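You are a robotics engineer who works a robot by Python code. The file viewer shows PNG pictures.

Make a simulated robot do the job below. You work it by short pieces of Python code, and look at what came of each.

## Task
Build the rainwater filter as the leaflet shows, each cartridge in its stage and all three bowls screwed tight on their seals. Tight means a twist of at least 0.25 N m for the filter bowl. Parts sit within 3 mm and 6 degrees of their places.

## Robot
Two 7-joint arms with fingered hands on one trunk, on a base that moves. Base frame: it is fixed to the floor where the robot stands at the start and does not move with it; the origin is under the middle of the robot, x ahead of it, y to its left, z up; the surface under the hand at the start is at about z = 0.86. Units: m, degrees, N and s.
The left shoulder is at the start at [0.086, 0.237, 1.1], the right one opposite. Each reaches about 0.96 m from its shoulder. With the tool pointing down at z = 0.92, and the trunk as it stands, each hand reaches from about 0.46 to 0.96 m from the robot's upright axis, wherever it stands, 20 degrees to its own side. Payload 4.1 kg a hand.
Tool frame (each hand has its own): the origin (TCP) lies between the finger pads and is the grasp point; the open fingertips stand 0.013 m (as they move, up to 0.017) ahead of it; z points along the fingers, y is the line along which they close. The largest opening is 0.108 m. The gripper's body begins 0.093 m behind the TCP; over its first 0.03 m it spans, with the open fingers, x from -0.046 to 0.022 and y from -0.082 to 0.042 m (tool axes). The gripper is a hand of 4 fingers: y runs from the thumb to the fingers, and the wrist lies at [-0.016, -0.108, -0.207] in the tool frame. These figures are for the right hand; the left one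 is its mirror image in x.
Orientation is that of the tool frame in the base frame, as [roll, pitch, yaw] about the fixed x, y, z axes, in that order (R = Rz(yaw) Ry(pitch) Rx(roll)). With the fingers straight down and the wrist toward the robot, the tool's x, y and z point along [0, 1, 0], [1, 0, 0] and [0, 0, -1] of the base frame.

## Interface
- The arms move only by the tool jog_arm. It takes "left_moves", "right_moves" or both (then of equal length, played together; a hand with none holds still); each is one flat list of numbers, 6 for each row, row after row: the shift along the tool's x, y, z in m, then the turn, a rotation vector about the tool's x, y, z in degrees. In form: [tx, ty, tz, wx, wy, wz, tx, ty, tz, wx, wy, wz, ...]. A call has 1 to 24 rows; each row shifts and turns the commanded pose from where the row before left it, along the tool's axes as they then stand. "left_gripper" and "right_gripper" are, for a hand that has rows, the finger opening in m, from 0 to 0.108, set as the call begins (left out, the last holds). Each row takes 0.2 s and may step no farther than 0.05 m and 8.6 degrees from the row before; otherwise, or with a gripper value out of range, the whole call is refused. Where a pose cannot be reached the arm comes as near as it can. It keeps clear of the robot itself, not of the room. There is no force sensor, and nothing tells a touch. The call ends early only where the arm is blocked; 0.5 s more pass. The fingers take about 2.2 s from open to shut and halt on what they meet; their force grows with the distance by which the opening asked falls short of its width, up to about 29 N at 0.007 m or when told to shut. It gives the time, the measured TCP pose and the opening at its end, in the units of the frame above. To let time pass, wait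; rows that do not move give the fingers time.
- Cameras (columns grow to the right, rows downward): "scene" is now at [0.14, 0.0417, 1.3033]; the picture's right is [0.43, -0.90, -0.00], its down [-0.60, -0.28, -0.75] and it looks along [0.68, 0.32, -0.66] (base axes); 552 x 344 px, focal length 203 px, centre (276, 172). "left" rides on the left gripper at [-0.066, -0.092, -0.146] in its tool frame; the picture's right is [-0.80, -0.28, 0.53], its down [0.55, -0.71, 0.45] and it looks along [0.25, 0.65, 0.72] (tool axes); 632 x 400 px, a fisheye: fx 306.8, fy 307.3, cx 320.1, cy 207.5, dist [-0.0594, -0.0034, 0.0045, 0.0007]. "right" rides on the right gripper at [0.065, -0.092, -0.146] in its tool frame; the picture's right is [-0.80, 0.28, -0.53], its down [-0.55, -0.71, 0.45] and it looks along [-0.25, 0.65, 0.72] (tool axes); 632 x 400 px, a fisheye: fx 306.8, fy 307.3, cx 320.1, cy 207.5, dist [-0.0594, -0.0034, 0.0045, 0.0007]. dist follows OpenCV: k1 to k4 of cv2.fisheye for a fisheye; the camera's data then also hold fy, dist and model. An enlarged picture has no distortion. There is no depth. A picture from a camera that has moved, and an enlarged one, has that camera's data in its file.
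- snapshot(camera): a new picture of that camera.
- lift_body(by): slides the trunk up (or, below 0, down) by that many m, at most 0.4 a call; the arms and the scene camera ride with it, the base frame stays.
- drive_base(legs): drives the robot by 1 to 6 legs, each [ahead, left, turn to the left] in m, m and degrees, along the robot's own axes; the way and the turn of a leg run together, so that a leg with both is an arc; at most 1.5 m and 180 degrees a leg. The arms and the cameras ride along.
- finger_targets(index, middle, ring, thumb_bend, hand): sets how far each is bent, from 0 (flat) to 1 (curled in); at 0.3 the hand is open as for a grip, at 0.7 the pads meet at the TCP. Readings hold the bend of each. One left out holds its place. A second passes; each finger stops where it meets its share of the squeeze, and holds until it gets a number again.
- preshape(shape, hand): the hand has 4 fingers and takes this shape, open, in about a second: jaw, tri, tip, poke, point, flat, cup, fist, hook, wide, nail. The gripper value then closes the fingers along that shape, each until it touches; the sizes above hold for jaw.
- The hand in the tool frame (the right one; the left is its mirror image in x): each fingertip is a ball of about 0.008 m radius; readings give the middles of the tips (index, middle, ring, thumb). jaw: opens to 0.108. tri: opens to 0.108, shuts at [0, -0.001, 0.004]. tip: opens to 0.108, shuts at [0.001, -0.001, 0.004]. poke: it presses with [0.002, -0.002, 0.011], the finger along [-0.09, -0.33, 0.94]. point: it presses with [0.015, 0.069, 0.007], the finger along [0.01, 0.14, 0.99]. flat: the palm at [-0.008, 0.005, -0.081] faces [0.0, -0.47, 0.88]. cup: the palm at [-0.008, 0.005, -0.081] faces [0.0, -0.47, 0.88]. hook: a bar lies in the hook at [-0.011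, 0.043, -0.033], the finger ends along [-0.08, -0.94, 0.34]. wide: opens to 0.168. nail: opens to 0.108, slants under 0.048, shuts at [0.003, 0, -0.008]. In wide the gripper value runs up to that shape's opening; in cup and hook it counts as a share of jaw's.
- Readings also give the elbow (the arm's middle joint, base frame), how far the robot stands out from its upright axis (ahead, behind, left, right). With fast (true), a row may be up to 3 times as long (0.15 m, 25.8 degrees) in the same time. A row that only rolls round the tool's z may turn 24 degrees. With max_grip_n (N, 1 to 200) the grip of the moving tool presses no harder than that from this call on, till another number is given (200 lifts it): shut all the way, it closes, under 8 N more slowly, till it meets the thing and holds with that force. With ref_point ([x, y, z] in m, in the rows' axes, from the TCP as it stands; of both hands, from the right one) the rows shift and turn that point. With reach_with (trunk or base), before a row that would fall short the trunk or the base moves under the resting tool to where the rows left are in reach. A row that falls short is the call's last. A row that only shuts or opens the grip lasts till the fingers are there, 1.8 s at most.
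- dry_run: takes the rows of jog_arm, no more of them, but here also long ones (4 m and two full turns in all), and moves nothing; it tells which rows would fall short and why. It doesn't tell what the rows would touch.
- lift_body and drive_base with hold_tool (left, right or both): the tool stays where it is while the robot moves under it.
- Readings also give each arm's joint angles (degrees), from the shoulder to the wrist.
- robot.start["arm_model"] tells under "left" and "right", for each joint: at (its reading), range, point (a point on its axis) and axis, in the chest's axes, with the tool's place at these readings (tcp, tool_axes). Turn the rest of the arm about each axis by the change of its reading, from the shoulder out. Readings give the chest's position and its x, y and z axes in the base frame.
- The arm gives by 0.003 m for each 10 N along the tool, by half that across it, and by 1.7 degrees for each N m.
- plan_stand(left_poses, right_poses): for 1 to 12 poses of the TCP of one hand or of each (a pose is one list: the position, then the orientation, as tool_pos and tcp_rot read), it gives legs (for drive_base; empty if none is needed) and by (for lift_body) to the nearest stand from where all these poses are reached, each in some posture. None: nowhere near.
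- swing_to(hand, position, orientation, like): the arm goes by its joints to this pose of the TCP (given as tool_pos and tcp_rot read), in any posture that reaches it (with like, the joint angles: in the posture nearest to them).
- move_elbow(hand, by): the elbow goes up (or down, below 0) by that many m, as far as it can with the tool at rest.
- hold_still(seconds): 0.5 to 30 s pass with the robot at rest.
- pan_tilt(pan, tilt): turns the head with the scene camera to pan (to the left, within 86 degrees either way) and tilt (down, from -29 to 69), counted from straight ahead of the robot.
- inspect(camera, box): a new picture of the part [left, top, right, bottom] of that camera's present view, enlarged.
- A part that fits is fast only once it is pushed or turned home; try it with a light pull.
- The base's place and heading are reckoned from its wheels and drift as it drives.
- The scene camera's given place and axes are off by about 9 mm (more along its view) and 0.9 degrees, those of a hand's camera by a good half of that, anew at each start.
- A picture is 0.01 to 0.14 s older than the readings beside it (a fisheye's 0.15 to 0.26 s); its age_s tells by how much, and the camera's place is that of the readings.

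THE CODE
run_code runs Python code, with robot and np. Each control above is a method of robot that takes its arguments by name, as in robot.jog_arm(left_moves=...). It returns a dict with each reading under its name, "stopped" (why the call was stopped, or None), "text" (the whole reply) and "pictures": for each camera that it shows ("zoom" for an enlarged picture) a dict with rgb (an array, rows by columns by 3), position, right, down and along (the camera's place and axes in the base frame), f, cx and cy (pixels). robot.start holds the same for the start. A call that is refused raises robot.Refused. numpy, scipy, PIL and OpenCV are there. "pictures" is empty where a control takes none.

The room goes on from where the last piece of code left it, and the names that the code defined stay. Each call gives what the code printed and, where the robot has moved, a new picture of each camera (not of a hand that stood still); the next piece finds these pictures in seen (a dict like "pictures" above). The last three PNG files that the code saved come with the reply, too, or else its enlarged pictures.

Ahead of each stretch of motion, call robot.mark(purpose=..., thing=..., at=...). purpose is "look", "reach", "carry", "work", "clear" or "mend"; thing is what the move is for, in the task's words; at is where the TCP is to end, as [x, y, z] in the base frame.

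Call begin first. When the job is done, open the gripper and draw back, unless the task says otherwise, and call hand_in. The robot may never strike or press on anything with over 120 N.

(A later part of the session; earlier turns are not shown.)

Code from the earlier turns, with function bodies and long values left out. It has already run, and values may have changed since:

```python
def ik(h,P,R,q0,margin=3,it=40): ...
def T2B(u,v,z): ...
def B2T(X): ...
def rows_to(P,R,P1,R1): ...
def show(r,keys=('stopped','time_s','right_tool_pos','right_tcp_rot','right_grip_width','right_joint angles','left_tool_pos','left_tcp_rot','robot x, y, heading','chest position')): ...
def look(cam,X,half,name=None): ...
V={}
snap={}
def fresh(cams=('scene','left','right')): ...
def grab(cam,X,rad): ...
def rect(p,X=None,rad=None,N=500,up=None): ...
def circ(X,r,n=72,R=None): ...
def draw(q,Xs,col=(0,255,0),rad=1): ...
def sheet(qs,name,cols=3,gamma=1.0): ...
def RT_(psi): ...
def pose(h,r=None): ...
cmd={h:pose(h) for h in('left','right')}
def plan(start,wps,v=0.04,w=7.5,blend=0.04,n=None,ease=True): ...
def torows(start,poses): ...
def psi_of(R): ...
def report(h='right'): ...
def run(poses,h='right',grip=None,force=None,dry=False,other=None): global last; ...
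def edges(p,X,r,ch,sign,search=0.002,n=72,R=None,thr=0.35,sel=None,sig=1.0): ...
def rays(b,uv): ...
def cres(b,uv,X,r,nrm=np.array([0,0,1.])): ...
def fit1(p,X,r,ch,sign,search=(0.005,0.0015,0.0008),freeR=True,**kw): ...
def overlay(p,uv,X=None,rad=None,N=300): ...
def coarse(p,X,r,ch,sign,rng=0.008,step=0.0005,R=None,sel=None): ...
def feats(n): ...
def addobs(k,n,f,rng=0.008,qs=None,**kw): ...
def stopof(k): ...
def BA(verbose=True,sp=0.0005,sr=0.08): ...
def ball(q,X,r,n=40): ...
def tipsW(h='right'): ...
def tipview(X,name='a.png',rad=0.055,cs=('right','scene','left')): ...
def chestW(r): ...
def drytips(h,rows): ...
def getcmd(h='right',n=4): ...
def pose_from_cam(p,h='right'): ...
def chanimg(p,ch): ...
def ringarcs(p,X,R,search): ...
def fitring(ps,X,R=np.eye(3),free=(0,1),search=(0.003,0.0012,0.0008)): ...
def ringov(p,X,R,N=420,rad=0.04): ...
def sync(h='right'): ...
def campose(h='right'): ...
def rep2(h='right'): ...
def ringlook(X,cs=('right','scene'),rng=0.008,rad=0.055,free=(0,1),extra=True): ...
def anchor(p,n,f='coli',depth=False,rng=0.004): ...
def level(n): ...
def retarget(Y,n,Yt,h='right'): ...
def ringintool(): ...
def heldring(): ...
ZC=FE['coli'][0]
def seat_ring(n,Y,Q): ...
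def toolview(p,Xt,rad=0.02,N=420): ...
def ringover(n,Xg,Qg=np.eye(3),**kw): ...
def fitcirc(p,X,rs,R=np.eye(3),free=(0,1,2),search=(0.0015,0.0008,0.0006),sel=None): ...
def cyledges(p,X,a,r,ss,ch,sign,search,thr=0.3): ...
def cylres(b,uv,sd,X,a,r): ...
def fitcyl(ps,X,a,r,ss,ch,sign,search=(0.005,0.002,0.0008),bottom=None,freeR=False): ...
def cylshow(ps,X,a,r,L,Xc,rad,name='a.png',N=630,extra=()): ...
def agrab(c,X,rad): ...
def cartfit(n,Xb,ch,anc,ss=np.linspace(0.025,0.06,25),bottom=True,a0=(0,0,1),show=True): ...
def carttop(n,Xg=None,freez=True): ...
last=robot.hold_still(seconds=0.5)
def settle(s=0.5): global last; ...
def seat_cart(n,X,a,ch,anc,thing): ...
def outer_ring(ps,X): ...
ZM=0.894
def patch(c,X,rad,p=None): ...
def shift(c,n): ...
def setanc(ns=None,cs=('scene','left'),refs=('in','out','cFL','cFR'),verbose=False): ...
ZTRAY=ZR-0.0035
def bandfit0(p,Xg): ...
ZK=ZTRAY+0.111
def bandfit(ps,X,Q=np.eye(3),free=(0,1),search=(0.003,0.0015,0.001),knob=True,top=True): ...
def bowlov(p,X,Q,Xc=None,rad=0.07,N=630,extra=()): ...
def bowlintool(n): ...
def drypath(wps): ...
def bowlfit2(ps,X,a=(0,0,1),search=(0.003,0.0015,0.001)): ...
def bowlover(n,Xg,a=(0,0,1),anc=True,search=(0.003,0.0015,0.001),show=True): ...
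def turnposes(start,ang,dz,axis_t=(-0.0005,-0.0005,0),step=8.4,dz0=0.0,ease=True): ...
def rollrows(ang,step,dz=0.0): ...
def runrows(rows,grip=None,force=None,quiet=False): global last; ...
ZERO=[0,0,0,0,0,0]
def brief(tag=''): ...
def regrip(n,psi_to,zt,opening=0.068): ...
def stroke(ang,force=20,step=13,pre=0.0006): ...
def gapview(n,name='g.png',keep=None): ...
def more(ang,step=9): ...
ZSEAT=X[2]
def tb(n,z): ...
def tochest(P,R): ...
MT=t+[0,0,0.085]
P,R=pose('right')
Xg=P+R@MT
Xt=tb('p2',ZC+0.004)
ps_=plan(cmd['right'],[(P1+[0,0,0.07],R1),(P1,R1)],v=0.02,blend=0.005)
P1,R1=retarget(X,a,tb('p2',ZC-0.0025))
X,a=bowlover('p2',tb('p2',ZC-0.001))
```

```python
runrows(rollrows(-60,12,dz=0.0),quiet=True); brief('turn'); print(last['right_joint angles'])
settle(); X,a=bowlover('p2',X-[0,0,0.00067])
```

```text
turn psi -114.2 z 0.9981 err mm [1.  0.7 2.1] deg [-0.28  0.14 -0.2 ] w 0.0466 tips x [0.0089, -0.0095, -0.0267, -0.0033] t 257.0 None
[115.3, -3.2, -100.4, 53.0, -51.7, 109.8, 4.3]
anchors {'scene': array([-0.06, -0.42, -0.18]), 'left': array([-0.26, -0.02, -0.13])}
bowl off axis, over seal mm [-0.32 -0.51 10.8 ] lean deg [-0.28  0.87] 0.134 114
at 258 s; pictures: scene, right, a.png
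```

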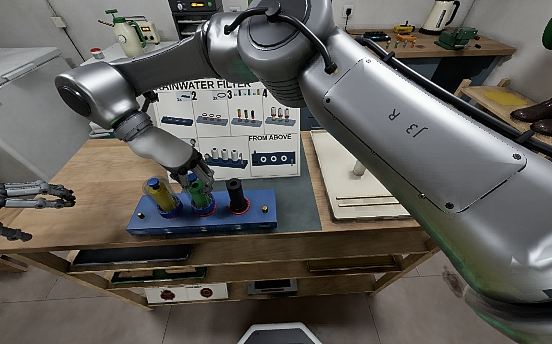

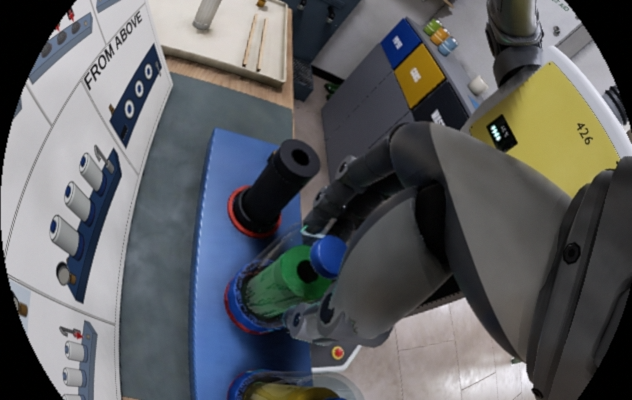

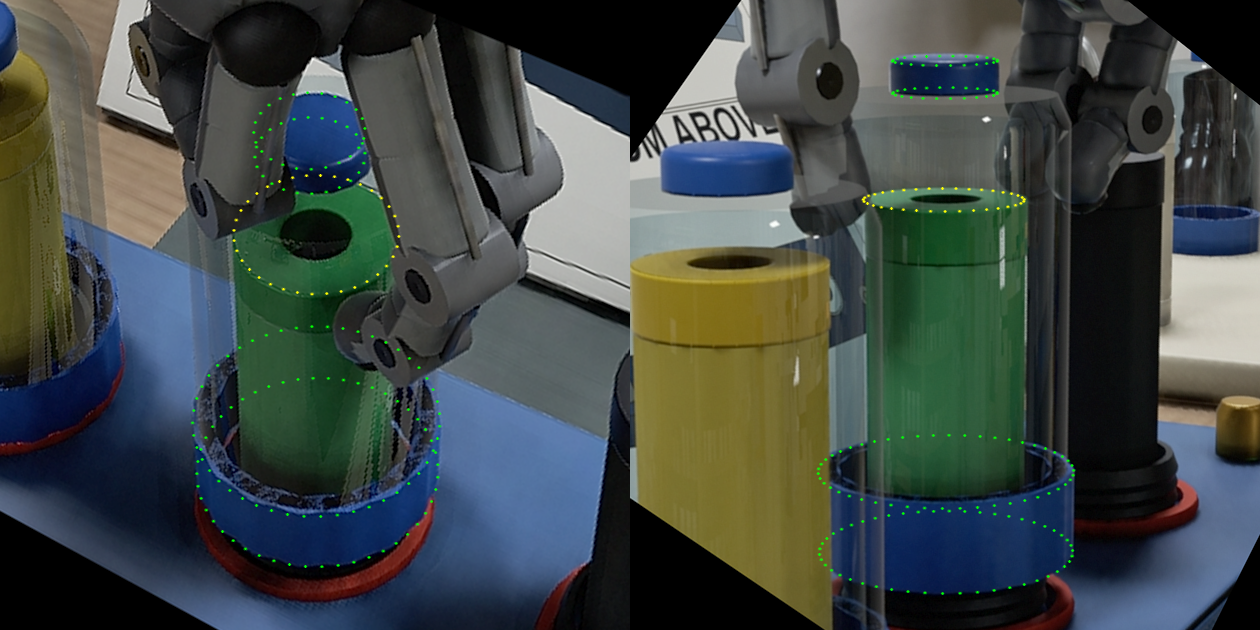

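```python
X=tb('p2',ZM+0.0035+0.0105)
for k in range(2):
    regrip('p2',72,X[2]+0.090,opening=0.063); stroke(186,step=14); X=X-[0,0,186/90000]
settle(); X,a=bowlover('p2',X)
```

```text
back psi 72.0 z 0.9986 err mm [-1.3  0.8  0.6] deg [-0.13 -0.06 -0.  ] w 0.0638 tips x [0.0086, -0.0092, -0.0268, -0.0041] t 261.6 None
turn psi -114.5 z 0.9974 err mm [-0.5  1.   1. ] deg [-0.09  0.04 -0.5 ] w 0.047 tips x [0.0098, -0.0087, -0.0263, -0.0034] t 266.3 None
back psi 72.0 z 0.9969 err mm [-0.   0.3  1. ] deg [ 0.06 -0.13  0.  ] w 0.0631 tips x [0.0098, -0.0106, -0.0269, -0.0035] t 270.2 None
turn psi -114.5 z 0.9952 err mm [-0.5  0.6  0.9] deg [-0.23  0.21 -0.5 ] w 0.0469 tips x [0.0109, -0.0104, -0.0265, -0.0038] t 274.9 None
anchors {'scene': array([-0.09, -0.46, -0.22]), 'left': array([-0.28, -0.05, -0.11])}
bowl off axis, over seal mm [-0.29  0.18  6.69] lean deg [-0.26  0.44] 0.115 114
at 275 s; pictures: scene, right, a.png
```

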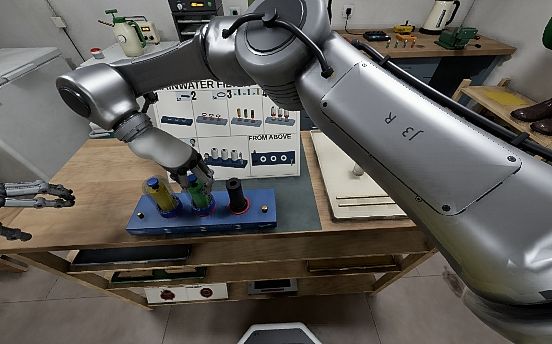

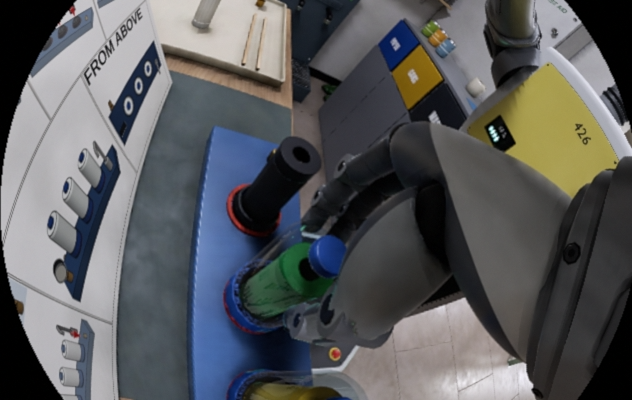

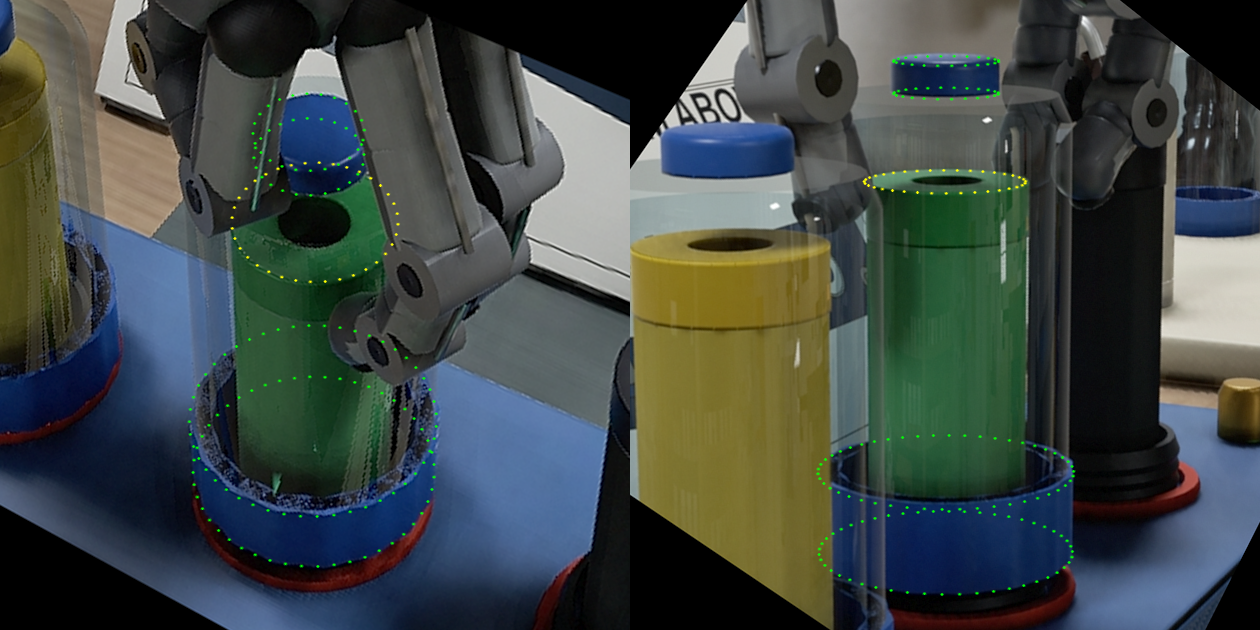

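```python
X=tb('p2',ZM+0.0035+0.0065)
for k in range(2):
    regrip('p2',72,X[2]+0.090,opening=0.063); stroke(196,step=14); X=X-[0,0,196/90000]
settle(); X,a=bowlover('p2',X); G0=gapview('p2')
```

```text
back psi 71.9 z 0.9954 err mm [ 0.5 -0.7  1.4] deg [-0.15 -0.48 -0.1 ] w 0.0625 tips x [0.0102, -0.0092, -0.0268, -0.0041] t 279.3 None
turn psi -124.6 z 0.9949 err mm [-0.4  1.1  2.6] deg [-0.06 -0.08 -0.6 ] w 0.0472 tips x [0.0109, -0.0099, -0.0274, -0.0033] t 283.8 None
back psi 71.7 z 0.9927 err mm [-0.8  0.1  0.9] deg [-0.25 -0.13 -0.3 ] w 0.0638 tips x [0.0084, -0.0102, -0.0264, -0.0044] t 287.7 None
turn psi -124.5 z 0.9908 err mm [-0.8 -0.1  0.7] deg [-0.17  0.11 -0.5 ] w 0.0469 tips x [0.0106, -0.0104, -0.0265, -0.0033] t 292.1 None
anchors {'scene': array([-0.11, -0.44, -0.19]), 'left': array([-0.33, -0.04, -0.13])}
bowl off axis, over seal mm [-0.28 -0.39  2.27] lean deg [0.08 0.17] 0.154 108
at 293 s; pictures: scene, right, a.png, g.png
```

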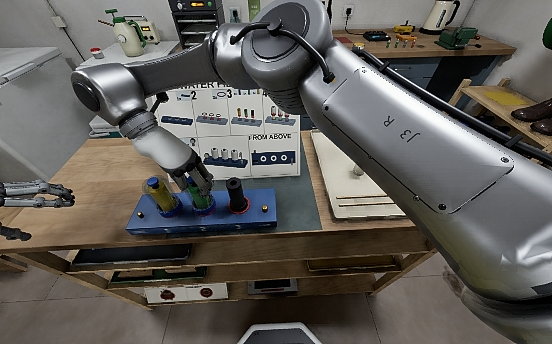

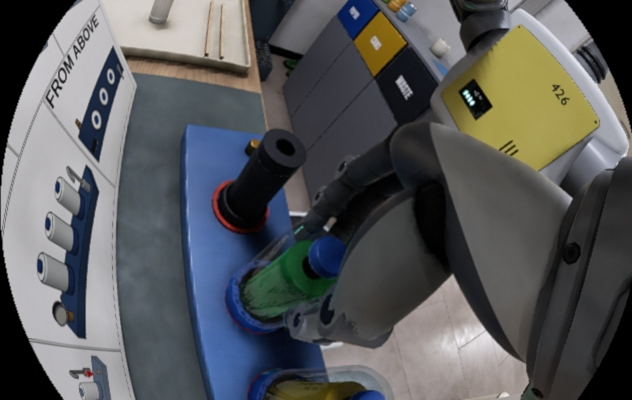

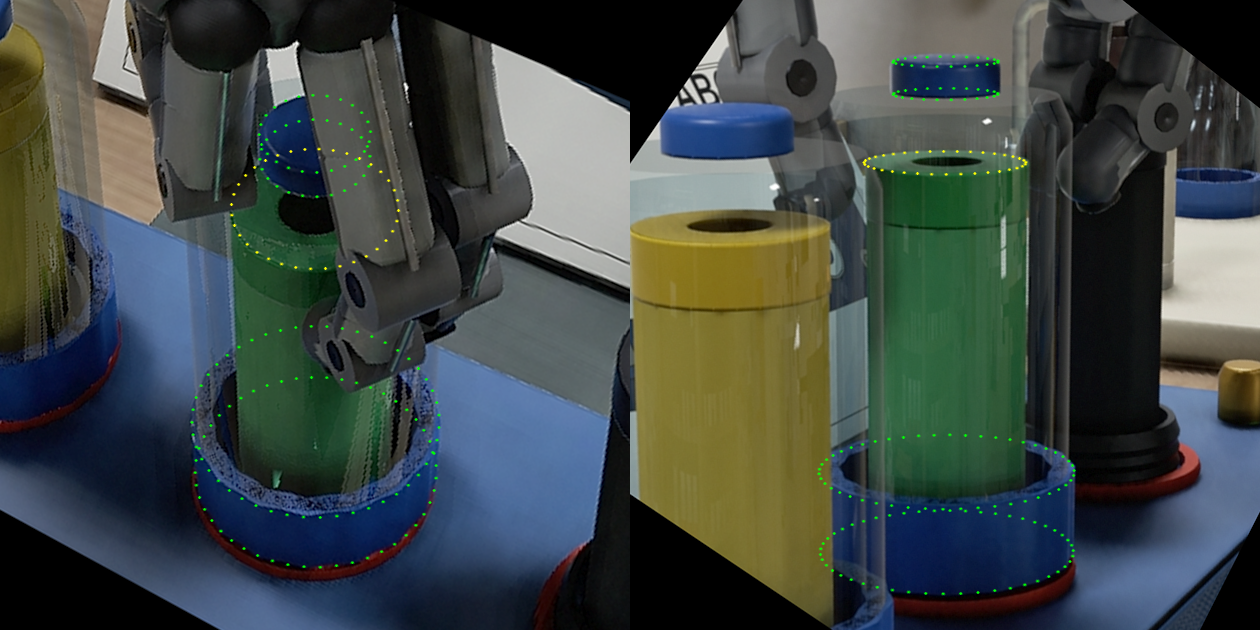

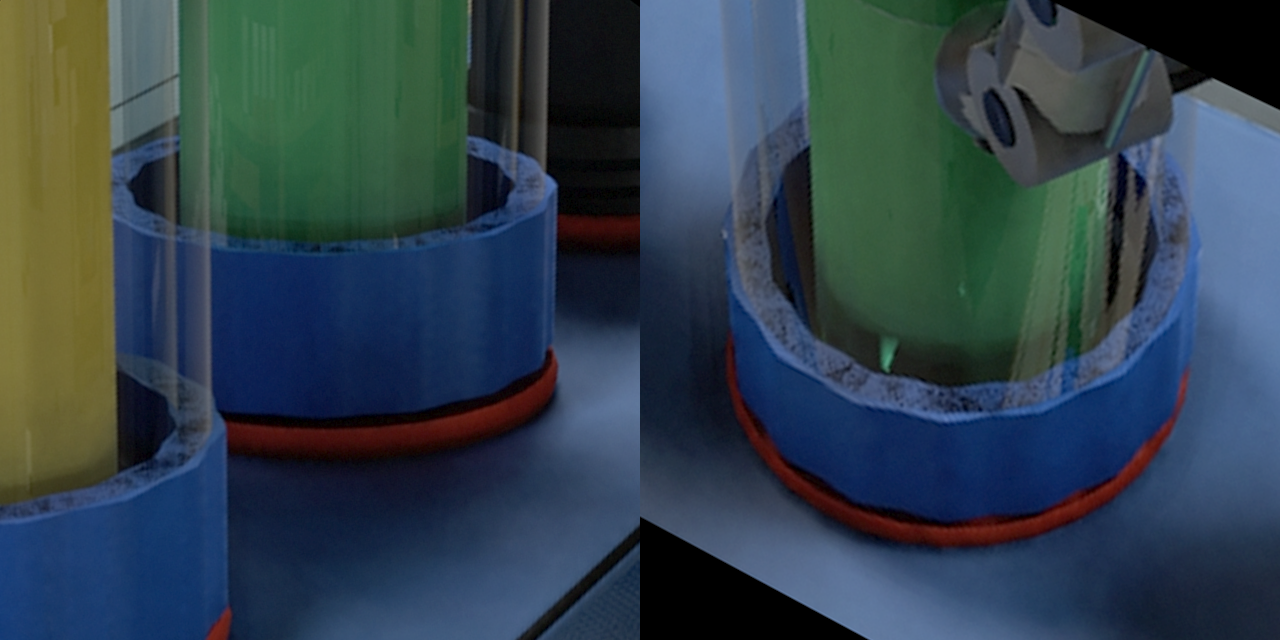

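```python
regrip('p2',72,X[2]+0.089,opening=0.063); stroke(170,step=13); X=tb('p2',ZSEAT)
settle(); brief('rest'); setanc(verbose=True); X,a=bowlover('p2',X,anc=False,show=False); G1=gapview('p2')
```

```text
back psi 71.7 z 0.9908 err mm [-0.5  1.6  2. ] deg [-0.13 -0.06 -0.3 ] w 0.0635 tips x [0.0097, -0.0103, -0.0268, -0.0035] t 296.7 None
turn psi -97.4 z 0.9885 err mm [ 1.6 -1.6  1.3] deg [-0.3   0.04  0.6 ] w 0.0452 tips x [0.0113, -0.0085, -0.0265, -0.0029] t 301.0 None
rest psi -97.3 z 0.9885 err mm [ 1.5 -1.5  1.3] deg [-0.3   0.04  0.7 ] w 0.0452 tips x [0.0113, -0.0085, -0.0265, -0.0029] t 301.5 None
scene in [ 0.03 -0.37 -0.26] 0.97
scene out [-0.15 -0.45 -0.11] 0.98
scene cFL [ 0.01 -0.46 -0.36] 0.95
scene cFR [-0.11 -0.45 -0.06] 0.95
left in [ 0.05 -0.43  0.73] 0.96
left out [-0.46 -0.38  0.86] 0.99
left cFL [ 0.15 -0.44  0.68] 0.97
left cFR [-0.47 -0.32  0.74] 0.98
anchors {'scene': array([-0.05, -0.45, -0.19]), 'left': array([-0.2 , -0.38,  0.73])}
bowl off axis, over seal mm [-0.31 -0.2   0.46] lean deg [0.02 0.19] 0.197 110
at 301 s; pictures: scene, right, g.png
```

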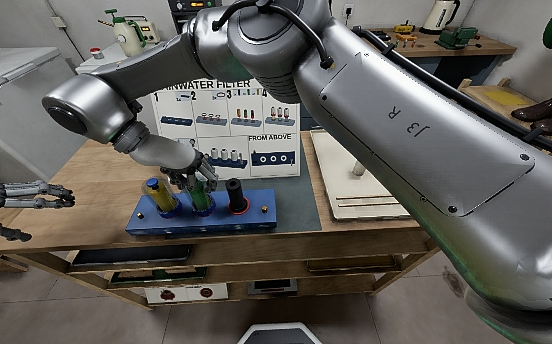

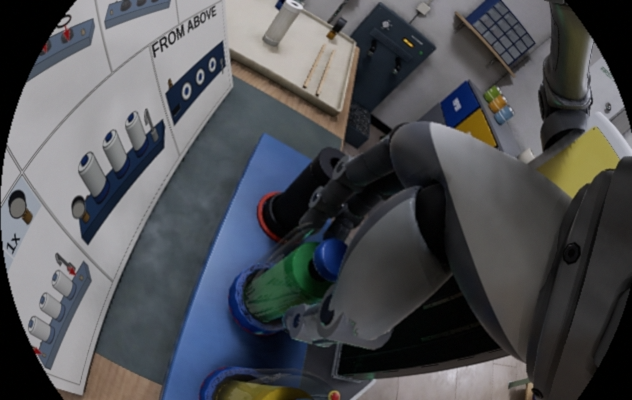

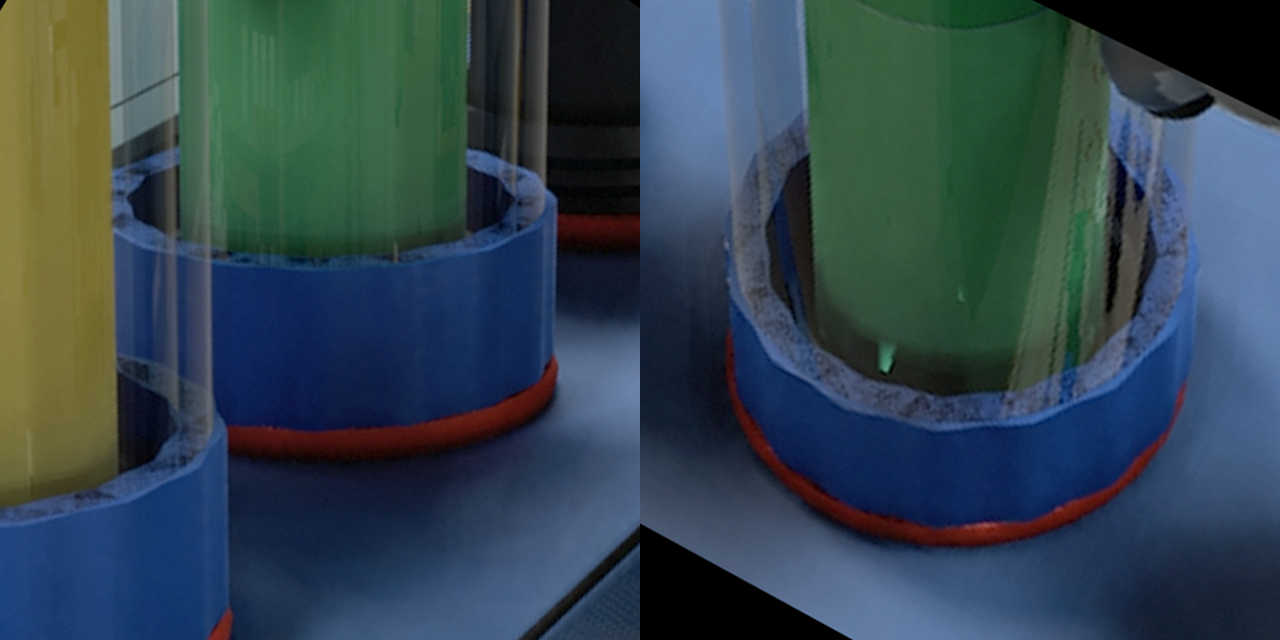

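```python
runrows([[0,0,0,0,0,5],[0,0,0,0,0,5]],quiet=True); brief('turn')
settle(); brief('rest'); setanc(verbose=False); X,a=bowlover('p2',X,anc=False,show=False); G2=gapview('p2')
sheet([G1[0],G2[0],G1[1],G2[1]],'g.png',2,gamma=0.6)
```

```text
turn psi -107.6 z 0.9882 err mm [-0.2  1.5  1. ] deg [-0.44 -0.07  0.4 ] w 0.0452 tips x [0.0112, -0.0087, -0.0265, -0.0029] t 302.4 None
rest psi -107.5 z 0.9882 err mm [-0.1  1.3  1. ] deg [-0.32 -0.    0.5 ] w 0.0455 tips x [0.0112, -0.01, -0.0265, -0.0029] t 302.9 None
anchors {'scene': array([-0.08, -0.52, -0.21]), 'left': array([-0.32,  0.37, -1.1 ])}
bowl off axis, over seal mm [-0.3  -0.39  0.48] lean deg [0.18 0.12] 0.153 111
at 303 s; pictures: scene, right, g.png
```

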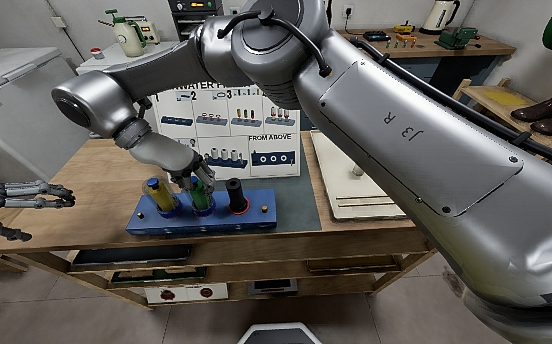

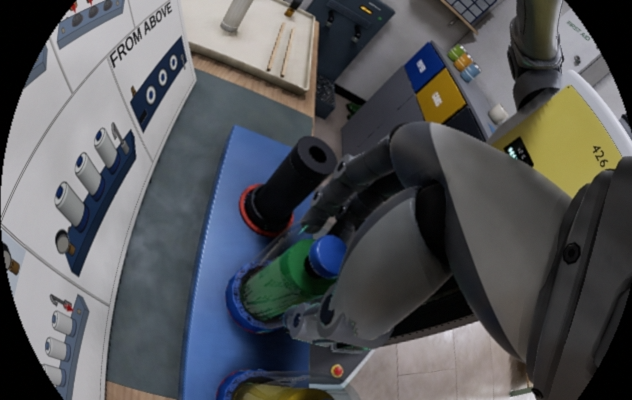

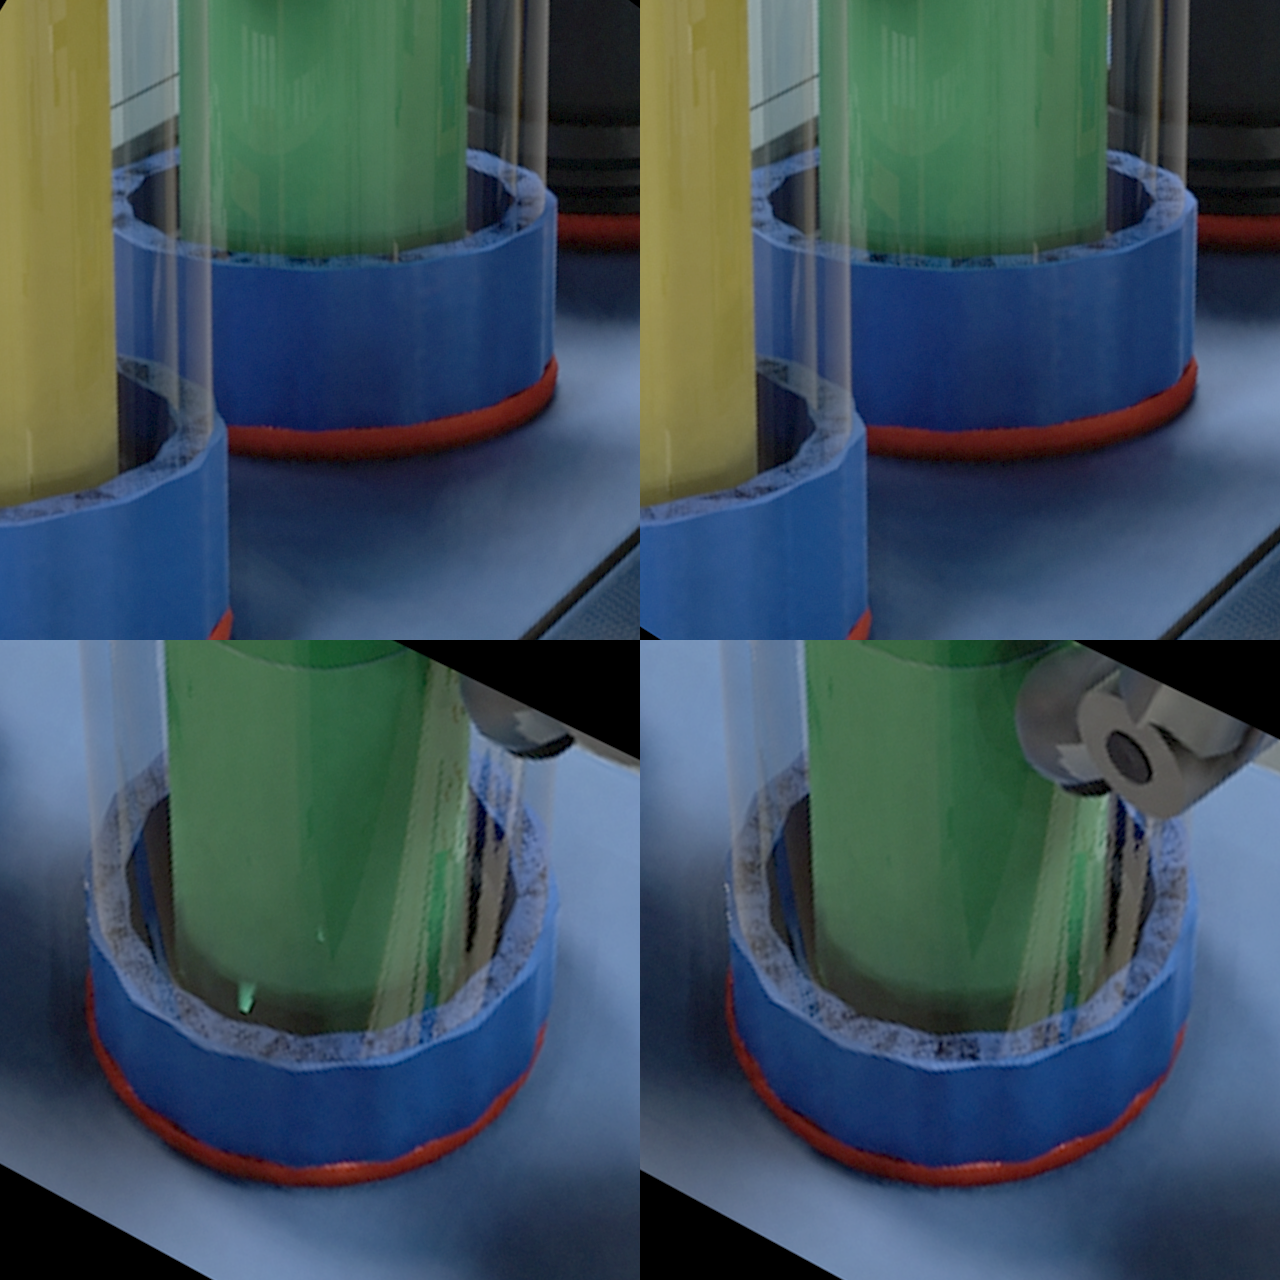

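```python
PSC=-65
R1=cmd['right'][1]
wps=[(tb('p2',1.058),R1),(T2B(0.52,0.10,1.06),RT_(-90)),(tb('bC',1.05),RT_(PSC)),(tb('bC',ZK+0.022),RT_(PSC))]
ps_=plan(cmd['right'],wps,v=0.04,blend=0.03)
print(len(ps_)); print(np.array([np.r_[B2T(p[0]),psi_of(p[1])] for p in ps_]).round(3))
run(ps_,dry=True)
q=np.array(last['right_joint angles'])
for p in ps_: q,e=ik('right',*tochest(*p),q,it=80)
print(q.round(0),e)
print(list(V.keys()))
p=V['H_right_spout']; sheet([rect(p,N=700)],'a.png',1,gamma=0.8)
```

```text
23
[[   0.479    0.379    1.006 -108.   ]
 [   0.48     0.376    1.042 -108.   ]
 [   0.483    0.354    1.058 -106.432]
 [   0.488    0.317    1.058 -103.995]
 [   0.494    0.279    1.059 -101.558]
 [   0.499    0.241    1.059  -99.121]
 [   0.505    0.203    1.059  -96.684]
 [   0.51     0.166    1.06   -94.247]
 [   0.516    0.128    1.06   -91.81 ]
 [   0.524    0.091    1.06   -89.417]
 [   0.535    0.054    1.059  -87.15 ]
 [   0.546    0.018    1.058  -84.883]
 [   0.558   -0.018    1.057  -82.616]
 [   0.57    -0.054    1.056  -80.349]
 [   0.582   -0.091    1.055  -78.082]
 [   0.593   -0.127    1.054  -75.815]
 [   0.605   -0.163    1.053  -73.548]
 [   0.617   -0.199    1.053  -71.281]
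 [   0.629   -0.236    1.052  -69.014]
 [   0.64    -0.272    1.051  -66.747]
 [   0.648   -0.296    1.038  -65.   ]
 [   0.649   -0.3      1.011  -65.   ]
 [   0.649   -0.3      0.997  -65.   ]]
every row is in reach
right fingertips at the last pose, as now bent (base frame): [[0.724, -0.168, 0.994], [0.707, -0.181, 0.994], [0.672, -0.163, 1.069], [0.674, -0.126, 0.995]]
[ 106.   80. -116.   89. -105.   73.  -84.] 0.00033557176574059686
['A_scene_p1', 'A_scene_p2', 'A_scene_p3', 'A_scene_in', 'A_scene_out', 'A_left_p1', 'A_left_p2', 'A_left_p3', 'A_left_in', 'A_left_out', 'A_right_p1', 'A_right_p2', 'A_right_p3', 'A_right_in', 'A_right_out', 'A_scene_ring1', 'A_scene_ring2', 'A_scene_ring3', 'A_right_ring1', 'A_right_ring2', 'A_right_ring3', 'A_scene_green', 'A_scene_white', 'A_scene_black', 'A_scene_yellow', 'A_scene_bA', 'A_scene_bB', 'A_scene_bC', 'A_right_green', 'A_right_bC', 'B_right_ring1', 'B_right_ring3', 'B_right_green', 'B_right_white', 'B_right_black', 'B_right_yellow', 'B_left_p1', 'B_left_p2', 'B_left_p3', 'B_left_in', 'B_left_out', 'O_right_r2', 'O_right_r3', 'O_left_l1', 'O_left_m3', 'O_scene_m1', 'O_scene_m2', 'O_scene_s1', 'O_scene_s2', 'C_right_ring1', 'C_right_ring3', 'C_right_green', 'C_right_white', 'C_right_black', 'C_right_yellow', 'D_right_p1', 'D_right_p2', 'D_right_in', 'E_right_ring2', 'E_right_ring3', 'F_right_ring3', 'F_right_bB', 'F_right_bBb', 'F_right_yellow', 'F_right_black', 'G_right_bA', 'H_right_bB', 'H_right_spout']
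at 303 s; pictures: scene, a.png
```

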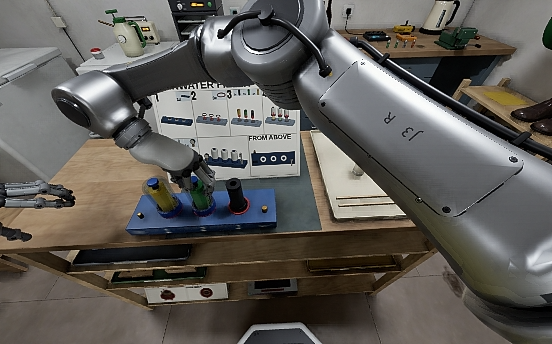

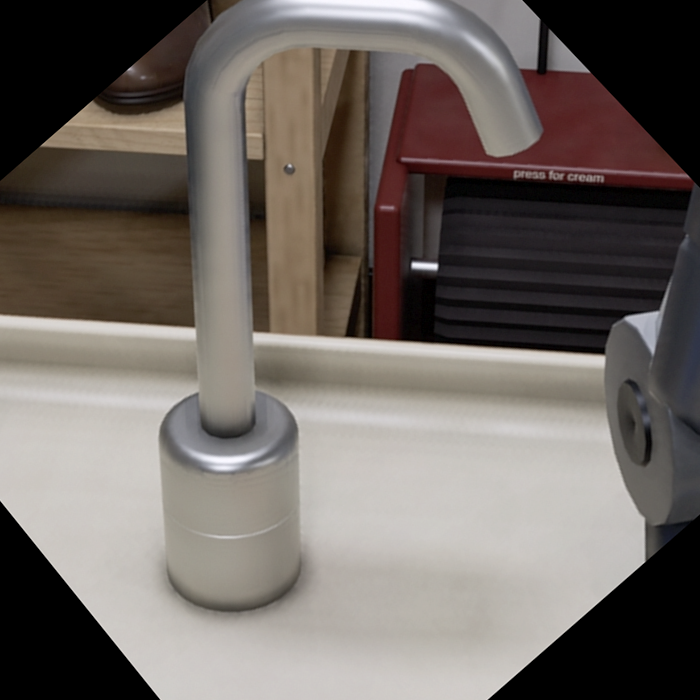

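```python
robot.mark(purpose='clear',thing='second bowl',at=[float(x) for x in tb('p2',1.04)])
run([cmd['right']],grip=0.064,force=200)
robot.mark(purpose='reach',thing='third bowl',at=[float(x) for x in tb('bC',ZTRAY+0.090)])
run(ps_,grip=0.069); settle(); t=bowlintool('bC')
```

```text
right T [0.4793 0.3805 0.9883] psi -108.40 meas-cmd mm [0.09 1.84 1.08] deg [-0.19  0.06 -0.4 ] w 0.0639 stop None t 304.4
   q [115.6, -4.3, -101.1, 53.2, -53.9, 109.4, -0.9] bend [0.46, 0.46, 0.95, 0.46] tips [[0.0088, 0.0404, 0.0045], [-0.0101, 0.0399, 0.0049], [-0.0272, -0.0082, -0.0604], [-0.0045, -0.0399, 0.0032]]
right T [ 0.6437 -0.3019  1.0006] psi -65.30 meas-cmd mm [-5.61 -2.    3.19] deg [ 0.14  0.17 -0.3 ] w 0.0672 stop None t 310.0
   q [110.0, 80.1, -120.0, 90.4, -103.3, 72.3, -82.7] bend [0.45, 0.45, 0.95, 0.45] tips [[0.009, 0.0419, 0.0041], [-0.01, 0.042, 0.0052], [-0.0272, -0.0082, -0.0604], [-0.0042, -0.0425, 0.0027]]
bC [ 0.6511 -0.3011  0.8623] grip point in tool [ 4.9  2.6 49.9] 0.176 116
at 311 s; pictures: scene, right, a.png
```

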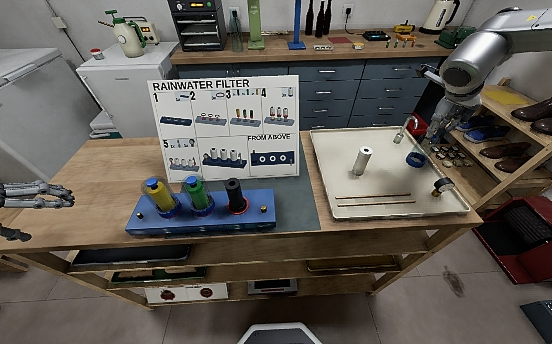

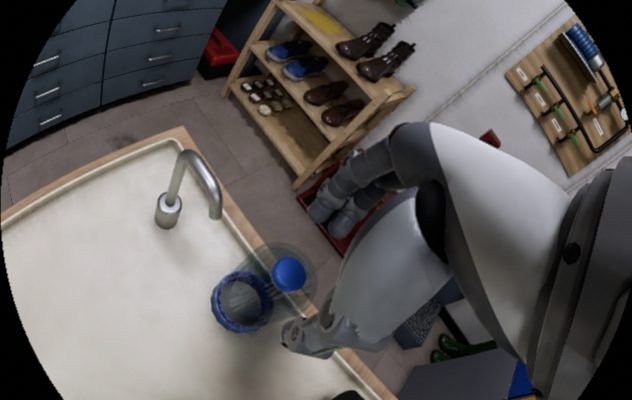

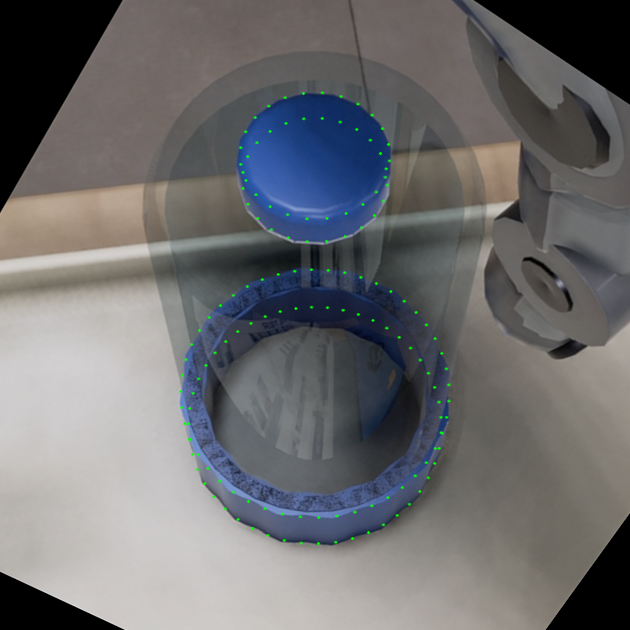

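```python
fresh()
SP=T2B(0.742,-0.289,0.915); GA=T2B(0.505,-0.293,0.90)
V['I_right_spout']=grab('right',SP,0.07); V['I_right_sleeve']=grab('right',T2B(0.755,-0.289,0.88),0.03)
V['I_scene_spout']=grab('scene',SP,0.07); V['I_scene_gauge']=grab('scene',GA,0.05)
PI=pose_from_cam(snap['right'])
P,R=cmd['right']
tgt=P+R@np.array([0.0032,0.0014,0.0440])
run(plan(cmd['right'],[(tgt,R)],v=0.018)); settle(); t=bowlintool('bC')
fresh(); V['J_right_spout']=grab('right',SP,0.07); V['J_right_sleeve']=grab('right',T2B(0.755,-0.289,0.88),0.03)
sheet([rect(V[k],N=500) for k in('I_right_spout','J_right_spout','I_scene_spout','I_scene_gauge','I_right_sleeve','J_right_sleeve')],'b.png',3,gamma=0.8)
```

```text
right T [ 0.65   -0.3016  0.9549] psi -65.30 meas-cmd mm [-2.78 -1.78  1.49] deg [ 0.14  0.17 -0.3 ] w 0.0672 stop None t 311.7
   q [106.4, 77.3, -122.0, 89.5, -104.6, 67.8, -78.9] bend [0.45, 0.45, 0.95, 0.45] tips [[0.009, 0.0419, 0.0041], [-0.01, 0.042, 0.0052], [-0.0272, -0.0082, -0.0604], [-0.0042, -0.0425, 0.0027]]
bC [ 0.6513 -0.3017  0.8639] grip point in tool [1.1 0.1 4.6] 0.198 98
at 312 s; pictures: scene, right, a.png, b.png
```

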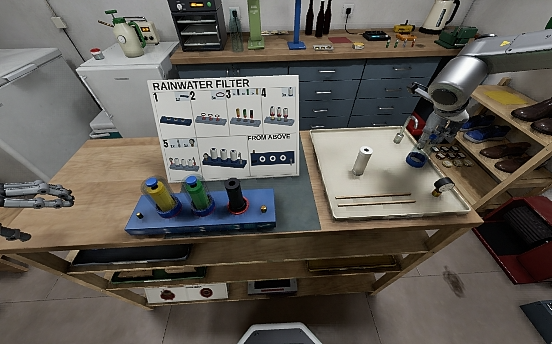

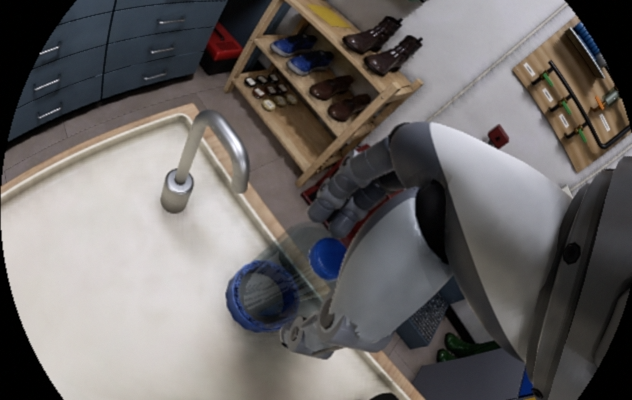

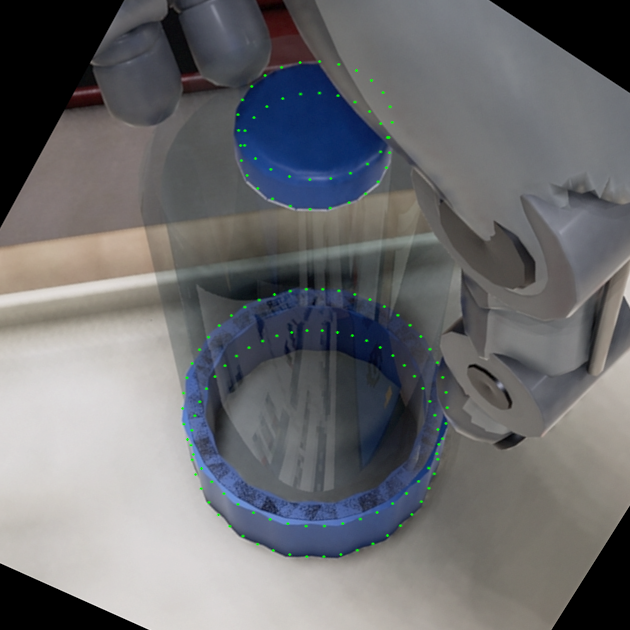

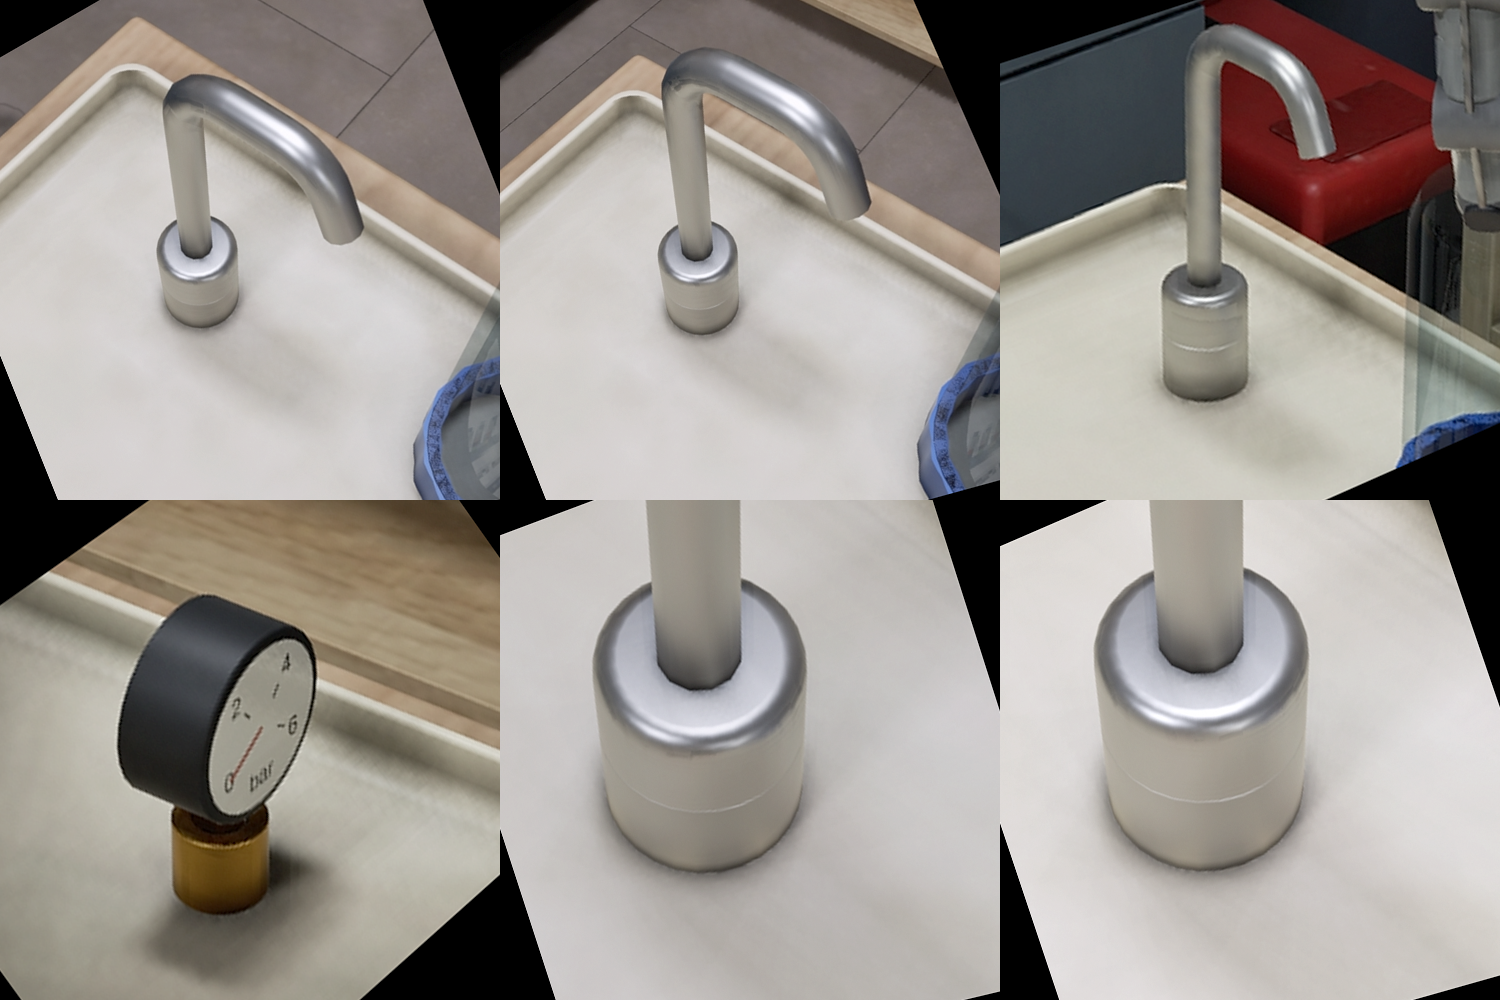

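```python
runrows([ZERO],grip=0.0,force=20); settle(); t=bowlintool('bC')
MT=t+[0,0,0.085]
PS0=72
Rt=RT_(PS0); top=tb('p3',0.999)-Rt@MT
P,R=cmd['right']
wps=[(P+[0,0,0.09],R),(T2B(0.59,-0.15,1.10),RT_(-40)),(T2B(0.52,0.10,1.11),RT_(20)),(np.r_[top[:2],1.112],Rt),(top,Rt)]
ps_=plan(cmd['right'],wps,v=0.036,w=8,blend=0.025)
print(len(ps_)); print(np.array([np.r_[B2T(p[0]),psi_of(p[1])] for p in ps_]).round(3))
run(ps_,dry=True)
q=np.array(last['right_joint angles'])
for p in ps_: q,e=ik('right',*tochest(*p),q,it=80); print(q.round(0),round(e,1))
```

```text
right T [ 0.65   -0.3016  0.955 ] psi -65.30 meas-cmd mm [-2.78 -1.78  1.59] deg [ 0.14  0.17 -0.3 ] w 0.0473 stop None t 313.9
   q [106.4, 77.3, -121.9, 89.5, -104.6, 67.8, -78.9] bend [0.52, 0.53, 0.99, 0.55] tips [[0.0105, 0.0321, 0.0049], [-0.0089, 0.0319, 0.0042], [-0.0265, -0.0074, -0.0661], [-0.0033, -0.0329, 0.0027]]
bC [ 0.652  -0.3015  0.8647] grip point in tool [1.8 0.2 3.9] 0.212 96
24
[[  0.653  -0.3     0.971 -65.   ]
 [  0.653  -0.3     1.006 -65.   ]
 [  0.651  -0.296   1.037 -65.   ]
 [  0.641  -0.272   1.054 -60.335]
 [  0.628  -0.241   1.065 -55.266]
 [  0.616  -0.211   1.077 -50.196]
 [  0.603  -0.181   1.088 -45.127]
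 [  0.591  -0.15    1.098 -40.057]
 [  0.581  -0.118   1.101 -32.335]
 [  0.572  -0.086   1.103 -24.583]
 [  0.563  -0.053   1.104 -16.83 ]
 [  0.554  -0.021   1.105  -9.078]
 [  0.545   0.011   1.106  -1.325]
 [  0.536   0.043   1.108   6.427]
 [  0.527   0.076   1.109  14.18 ]
 [  0.519   0.107   1.11   21.932]
 [  0.513   0.135   1.11   29.685]
 [  0.507   0.163   1.111  37.437]
 [  0.502   0.191   1.111  45.19 ]
 [  0.496   0.219   1.111  52.942]
 [  0.49    0.247   1.112  60.695]
 [  0.485   0.274   1.111  68.447]
 [  0.482   0.287   1.098  72.   ]
 [  0.482   0.288   1.088  72.   ]]
every row is in reach
right fingertips at the last pose, as now bent (base frame): [[0.399, 0.42, 1.085], [0.418, 0.418, 1.085], [0.432, 0.379, 1.159], [0.405, 0.354, 1.086]]
[ 107.   77. -122.   88. -104.   68.  -81.] 0.0
[ 110.   79. -121.   88. -102.   71.  -84.] 0.0
[ 113.   80. -120.   88. -101.   74.  -86.] 0.0
[ 116.   81. -120.   92. -101.   75.  -88.] 0.0
[ 119.   82. -119.   98. -101.   76.  -89.] 0.0
[ 121.   82. -118.  102. -101.   76.  -89.] 0.0
[ 123.   82. -117.  106. -100.   76.  -90.] 0.0
[ 125.   82. -115.  110.  -99.   76.  -91.] 0.0
[ 125.   81. -114.  113.  -99.   74.  -94.] 0.0
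[ 126.   80. -112.  116.  -98.   71.  -96.] 0.0
[ 126.   79. -111.  118.  -97.   69.  -99.] 0.0
[ 126.   77. -109.  120.  -96.   65. -103.] 0.0
[ 126.   75. -107.  121.  -95.   62. -106.] 0.0
[ 125.   73. -106.  122.  -94.   59. -110.] 0.0
[ 125.   70. -104.  122.  -92.   56. -114.] 0.0
[ 124.   68. -102.  121.  -91.   53. -119.] 0.0
[ 123.   65. -100.  120.  -88.   50. -125.] 0.0
[ 122.   62.  -98.  119.  -86.   47. -132.] 0.0
[ 120.   59.  -96.  117.  -83.   45. -140.] 0.0
[ 118.   56.  -94.  114.  -79.   43. -149.] 0.0
[ 116.   53.  -92.  111.  -75.   43. -158.] 0.0
[ 113.   49.  -89.  108.  -71.   43. -167.] 0.0
[ 109.   46.  -85.  107.  -74.   45. -169.] 0.1
[ 108.   46.  -85.  107.  -75.   44. -168.] 0.0
at 314 s; pictures: scene, right, a.png
```

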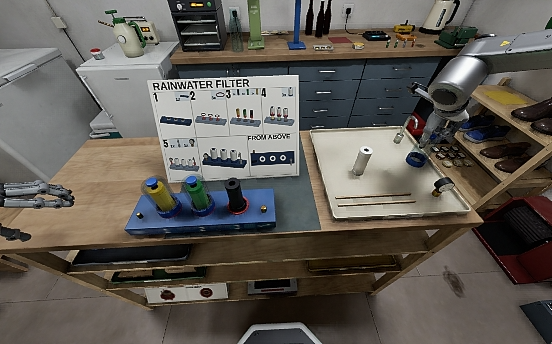

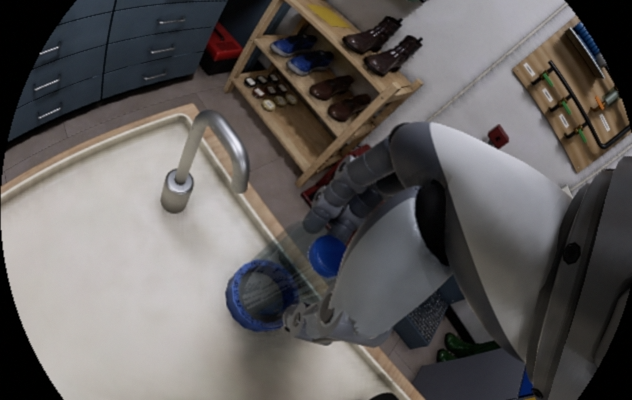

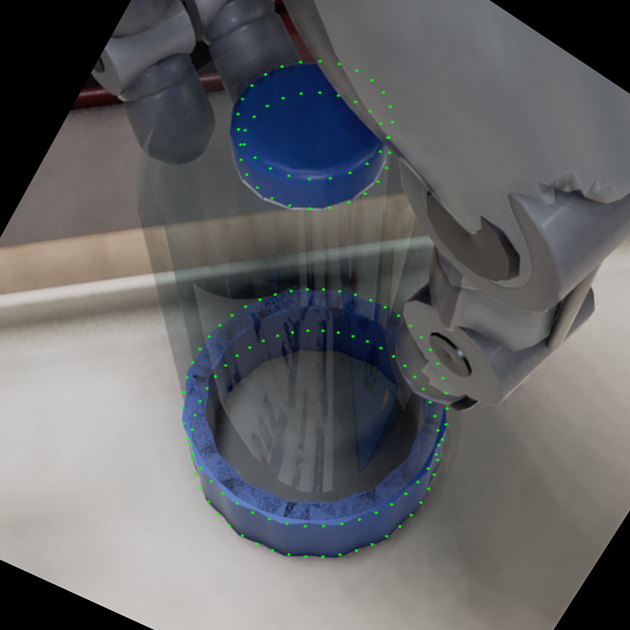

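```python
PS0=60
Rt=RT_(PS0); top=tb('p3',0.999)-Rt@MT
P,R=cmd['right']
wps=[(P+[0,0,0.09],R),(T2B(0.59,-0.15,1.10),RT_(-40)),(T2B(0.52,0.10,1.11),RT_(16)),(np.r_[top[:2],1.112],Rt),(top,Rt)]
ps_=plan(cmd['right'],wps,v=0.036,w=8,blend=0.025)
robot.mark(purpose='carry',thing='third bowl',at=[float(x) for x in tb('p3',ZC)-Rt@MT])
run(ps_); settle()
P,R=pose('right'); Xg=P+R@MT; print(B2T(Xg))
X,a=bowlover('p3',Xg,search=(0.005,0.0025,0.001))
```

```text
right T [0.4816 0.288  1.0902] psi 59.90 meas-cmd mm [-0.15  0.39  2.33] deg [-0.17  0.1  -0.1 ] w 0.0458 stop None t 319.5
   q [116.3, 45.4, -90.8, 110.3, -81.7, 42.7, -147.2] bend [0.52, 0.53, 1.0, 0.55] tips [[0.0105, 0.0321, 0.0049], [-0.0092, 0.0311, 0.0043], [-0.027, -0.0042, -0.0716], [-0.0033, -0.0329, 0.0027]]
[0.4806 0.2891 1.0008]
anchors {'scene': array([-0.01, -0.46, -0.17]), 'left': array([ 0.46,  0.6 , -0.86])}
bowl off axis, over seal mm [ -0.62  -0.72 100.82] lean deg [0.8  0.66] 0.152 115
at 320 s; pictures: scene, right, a.png
```

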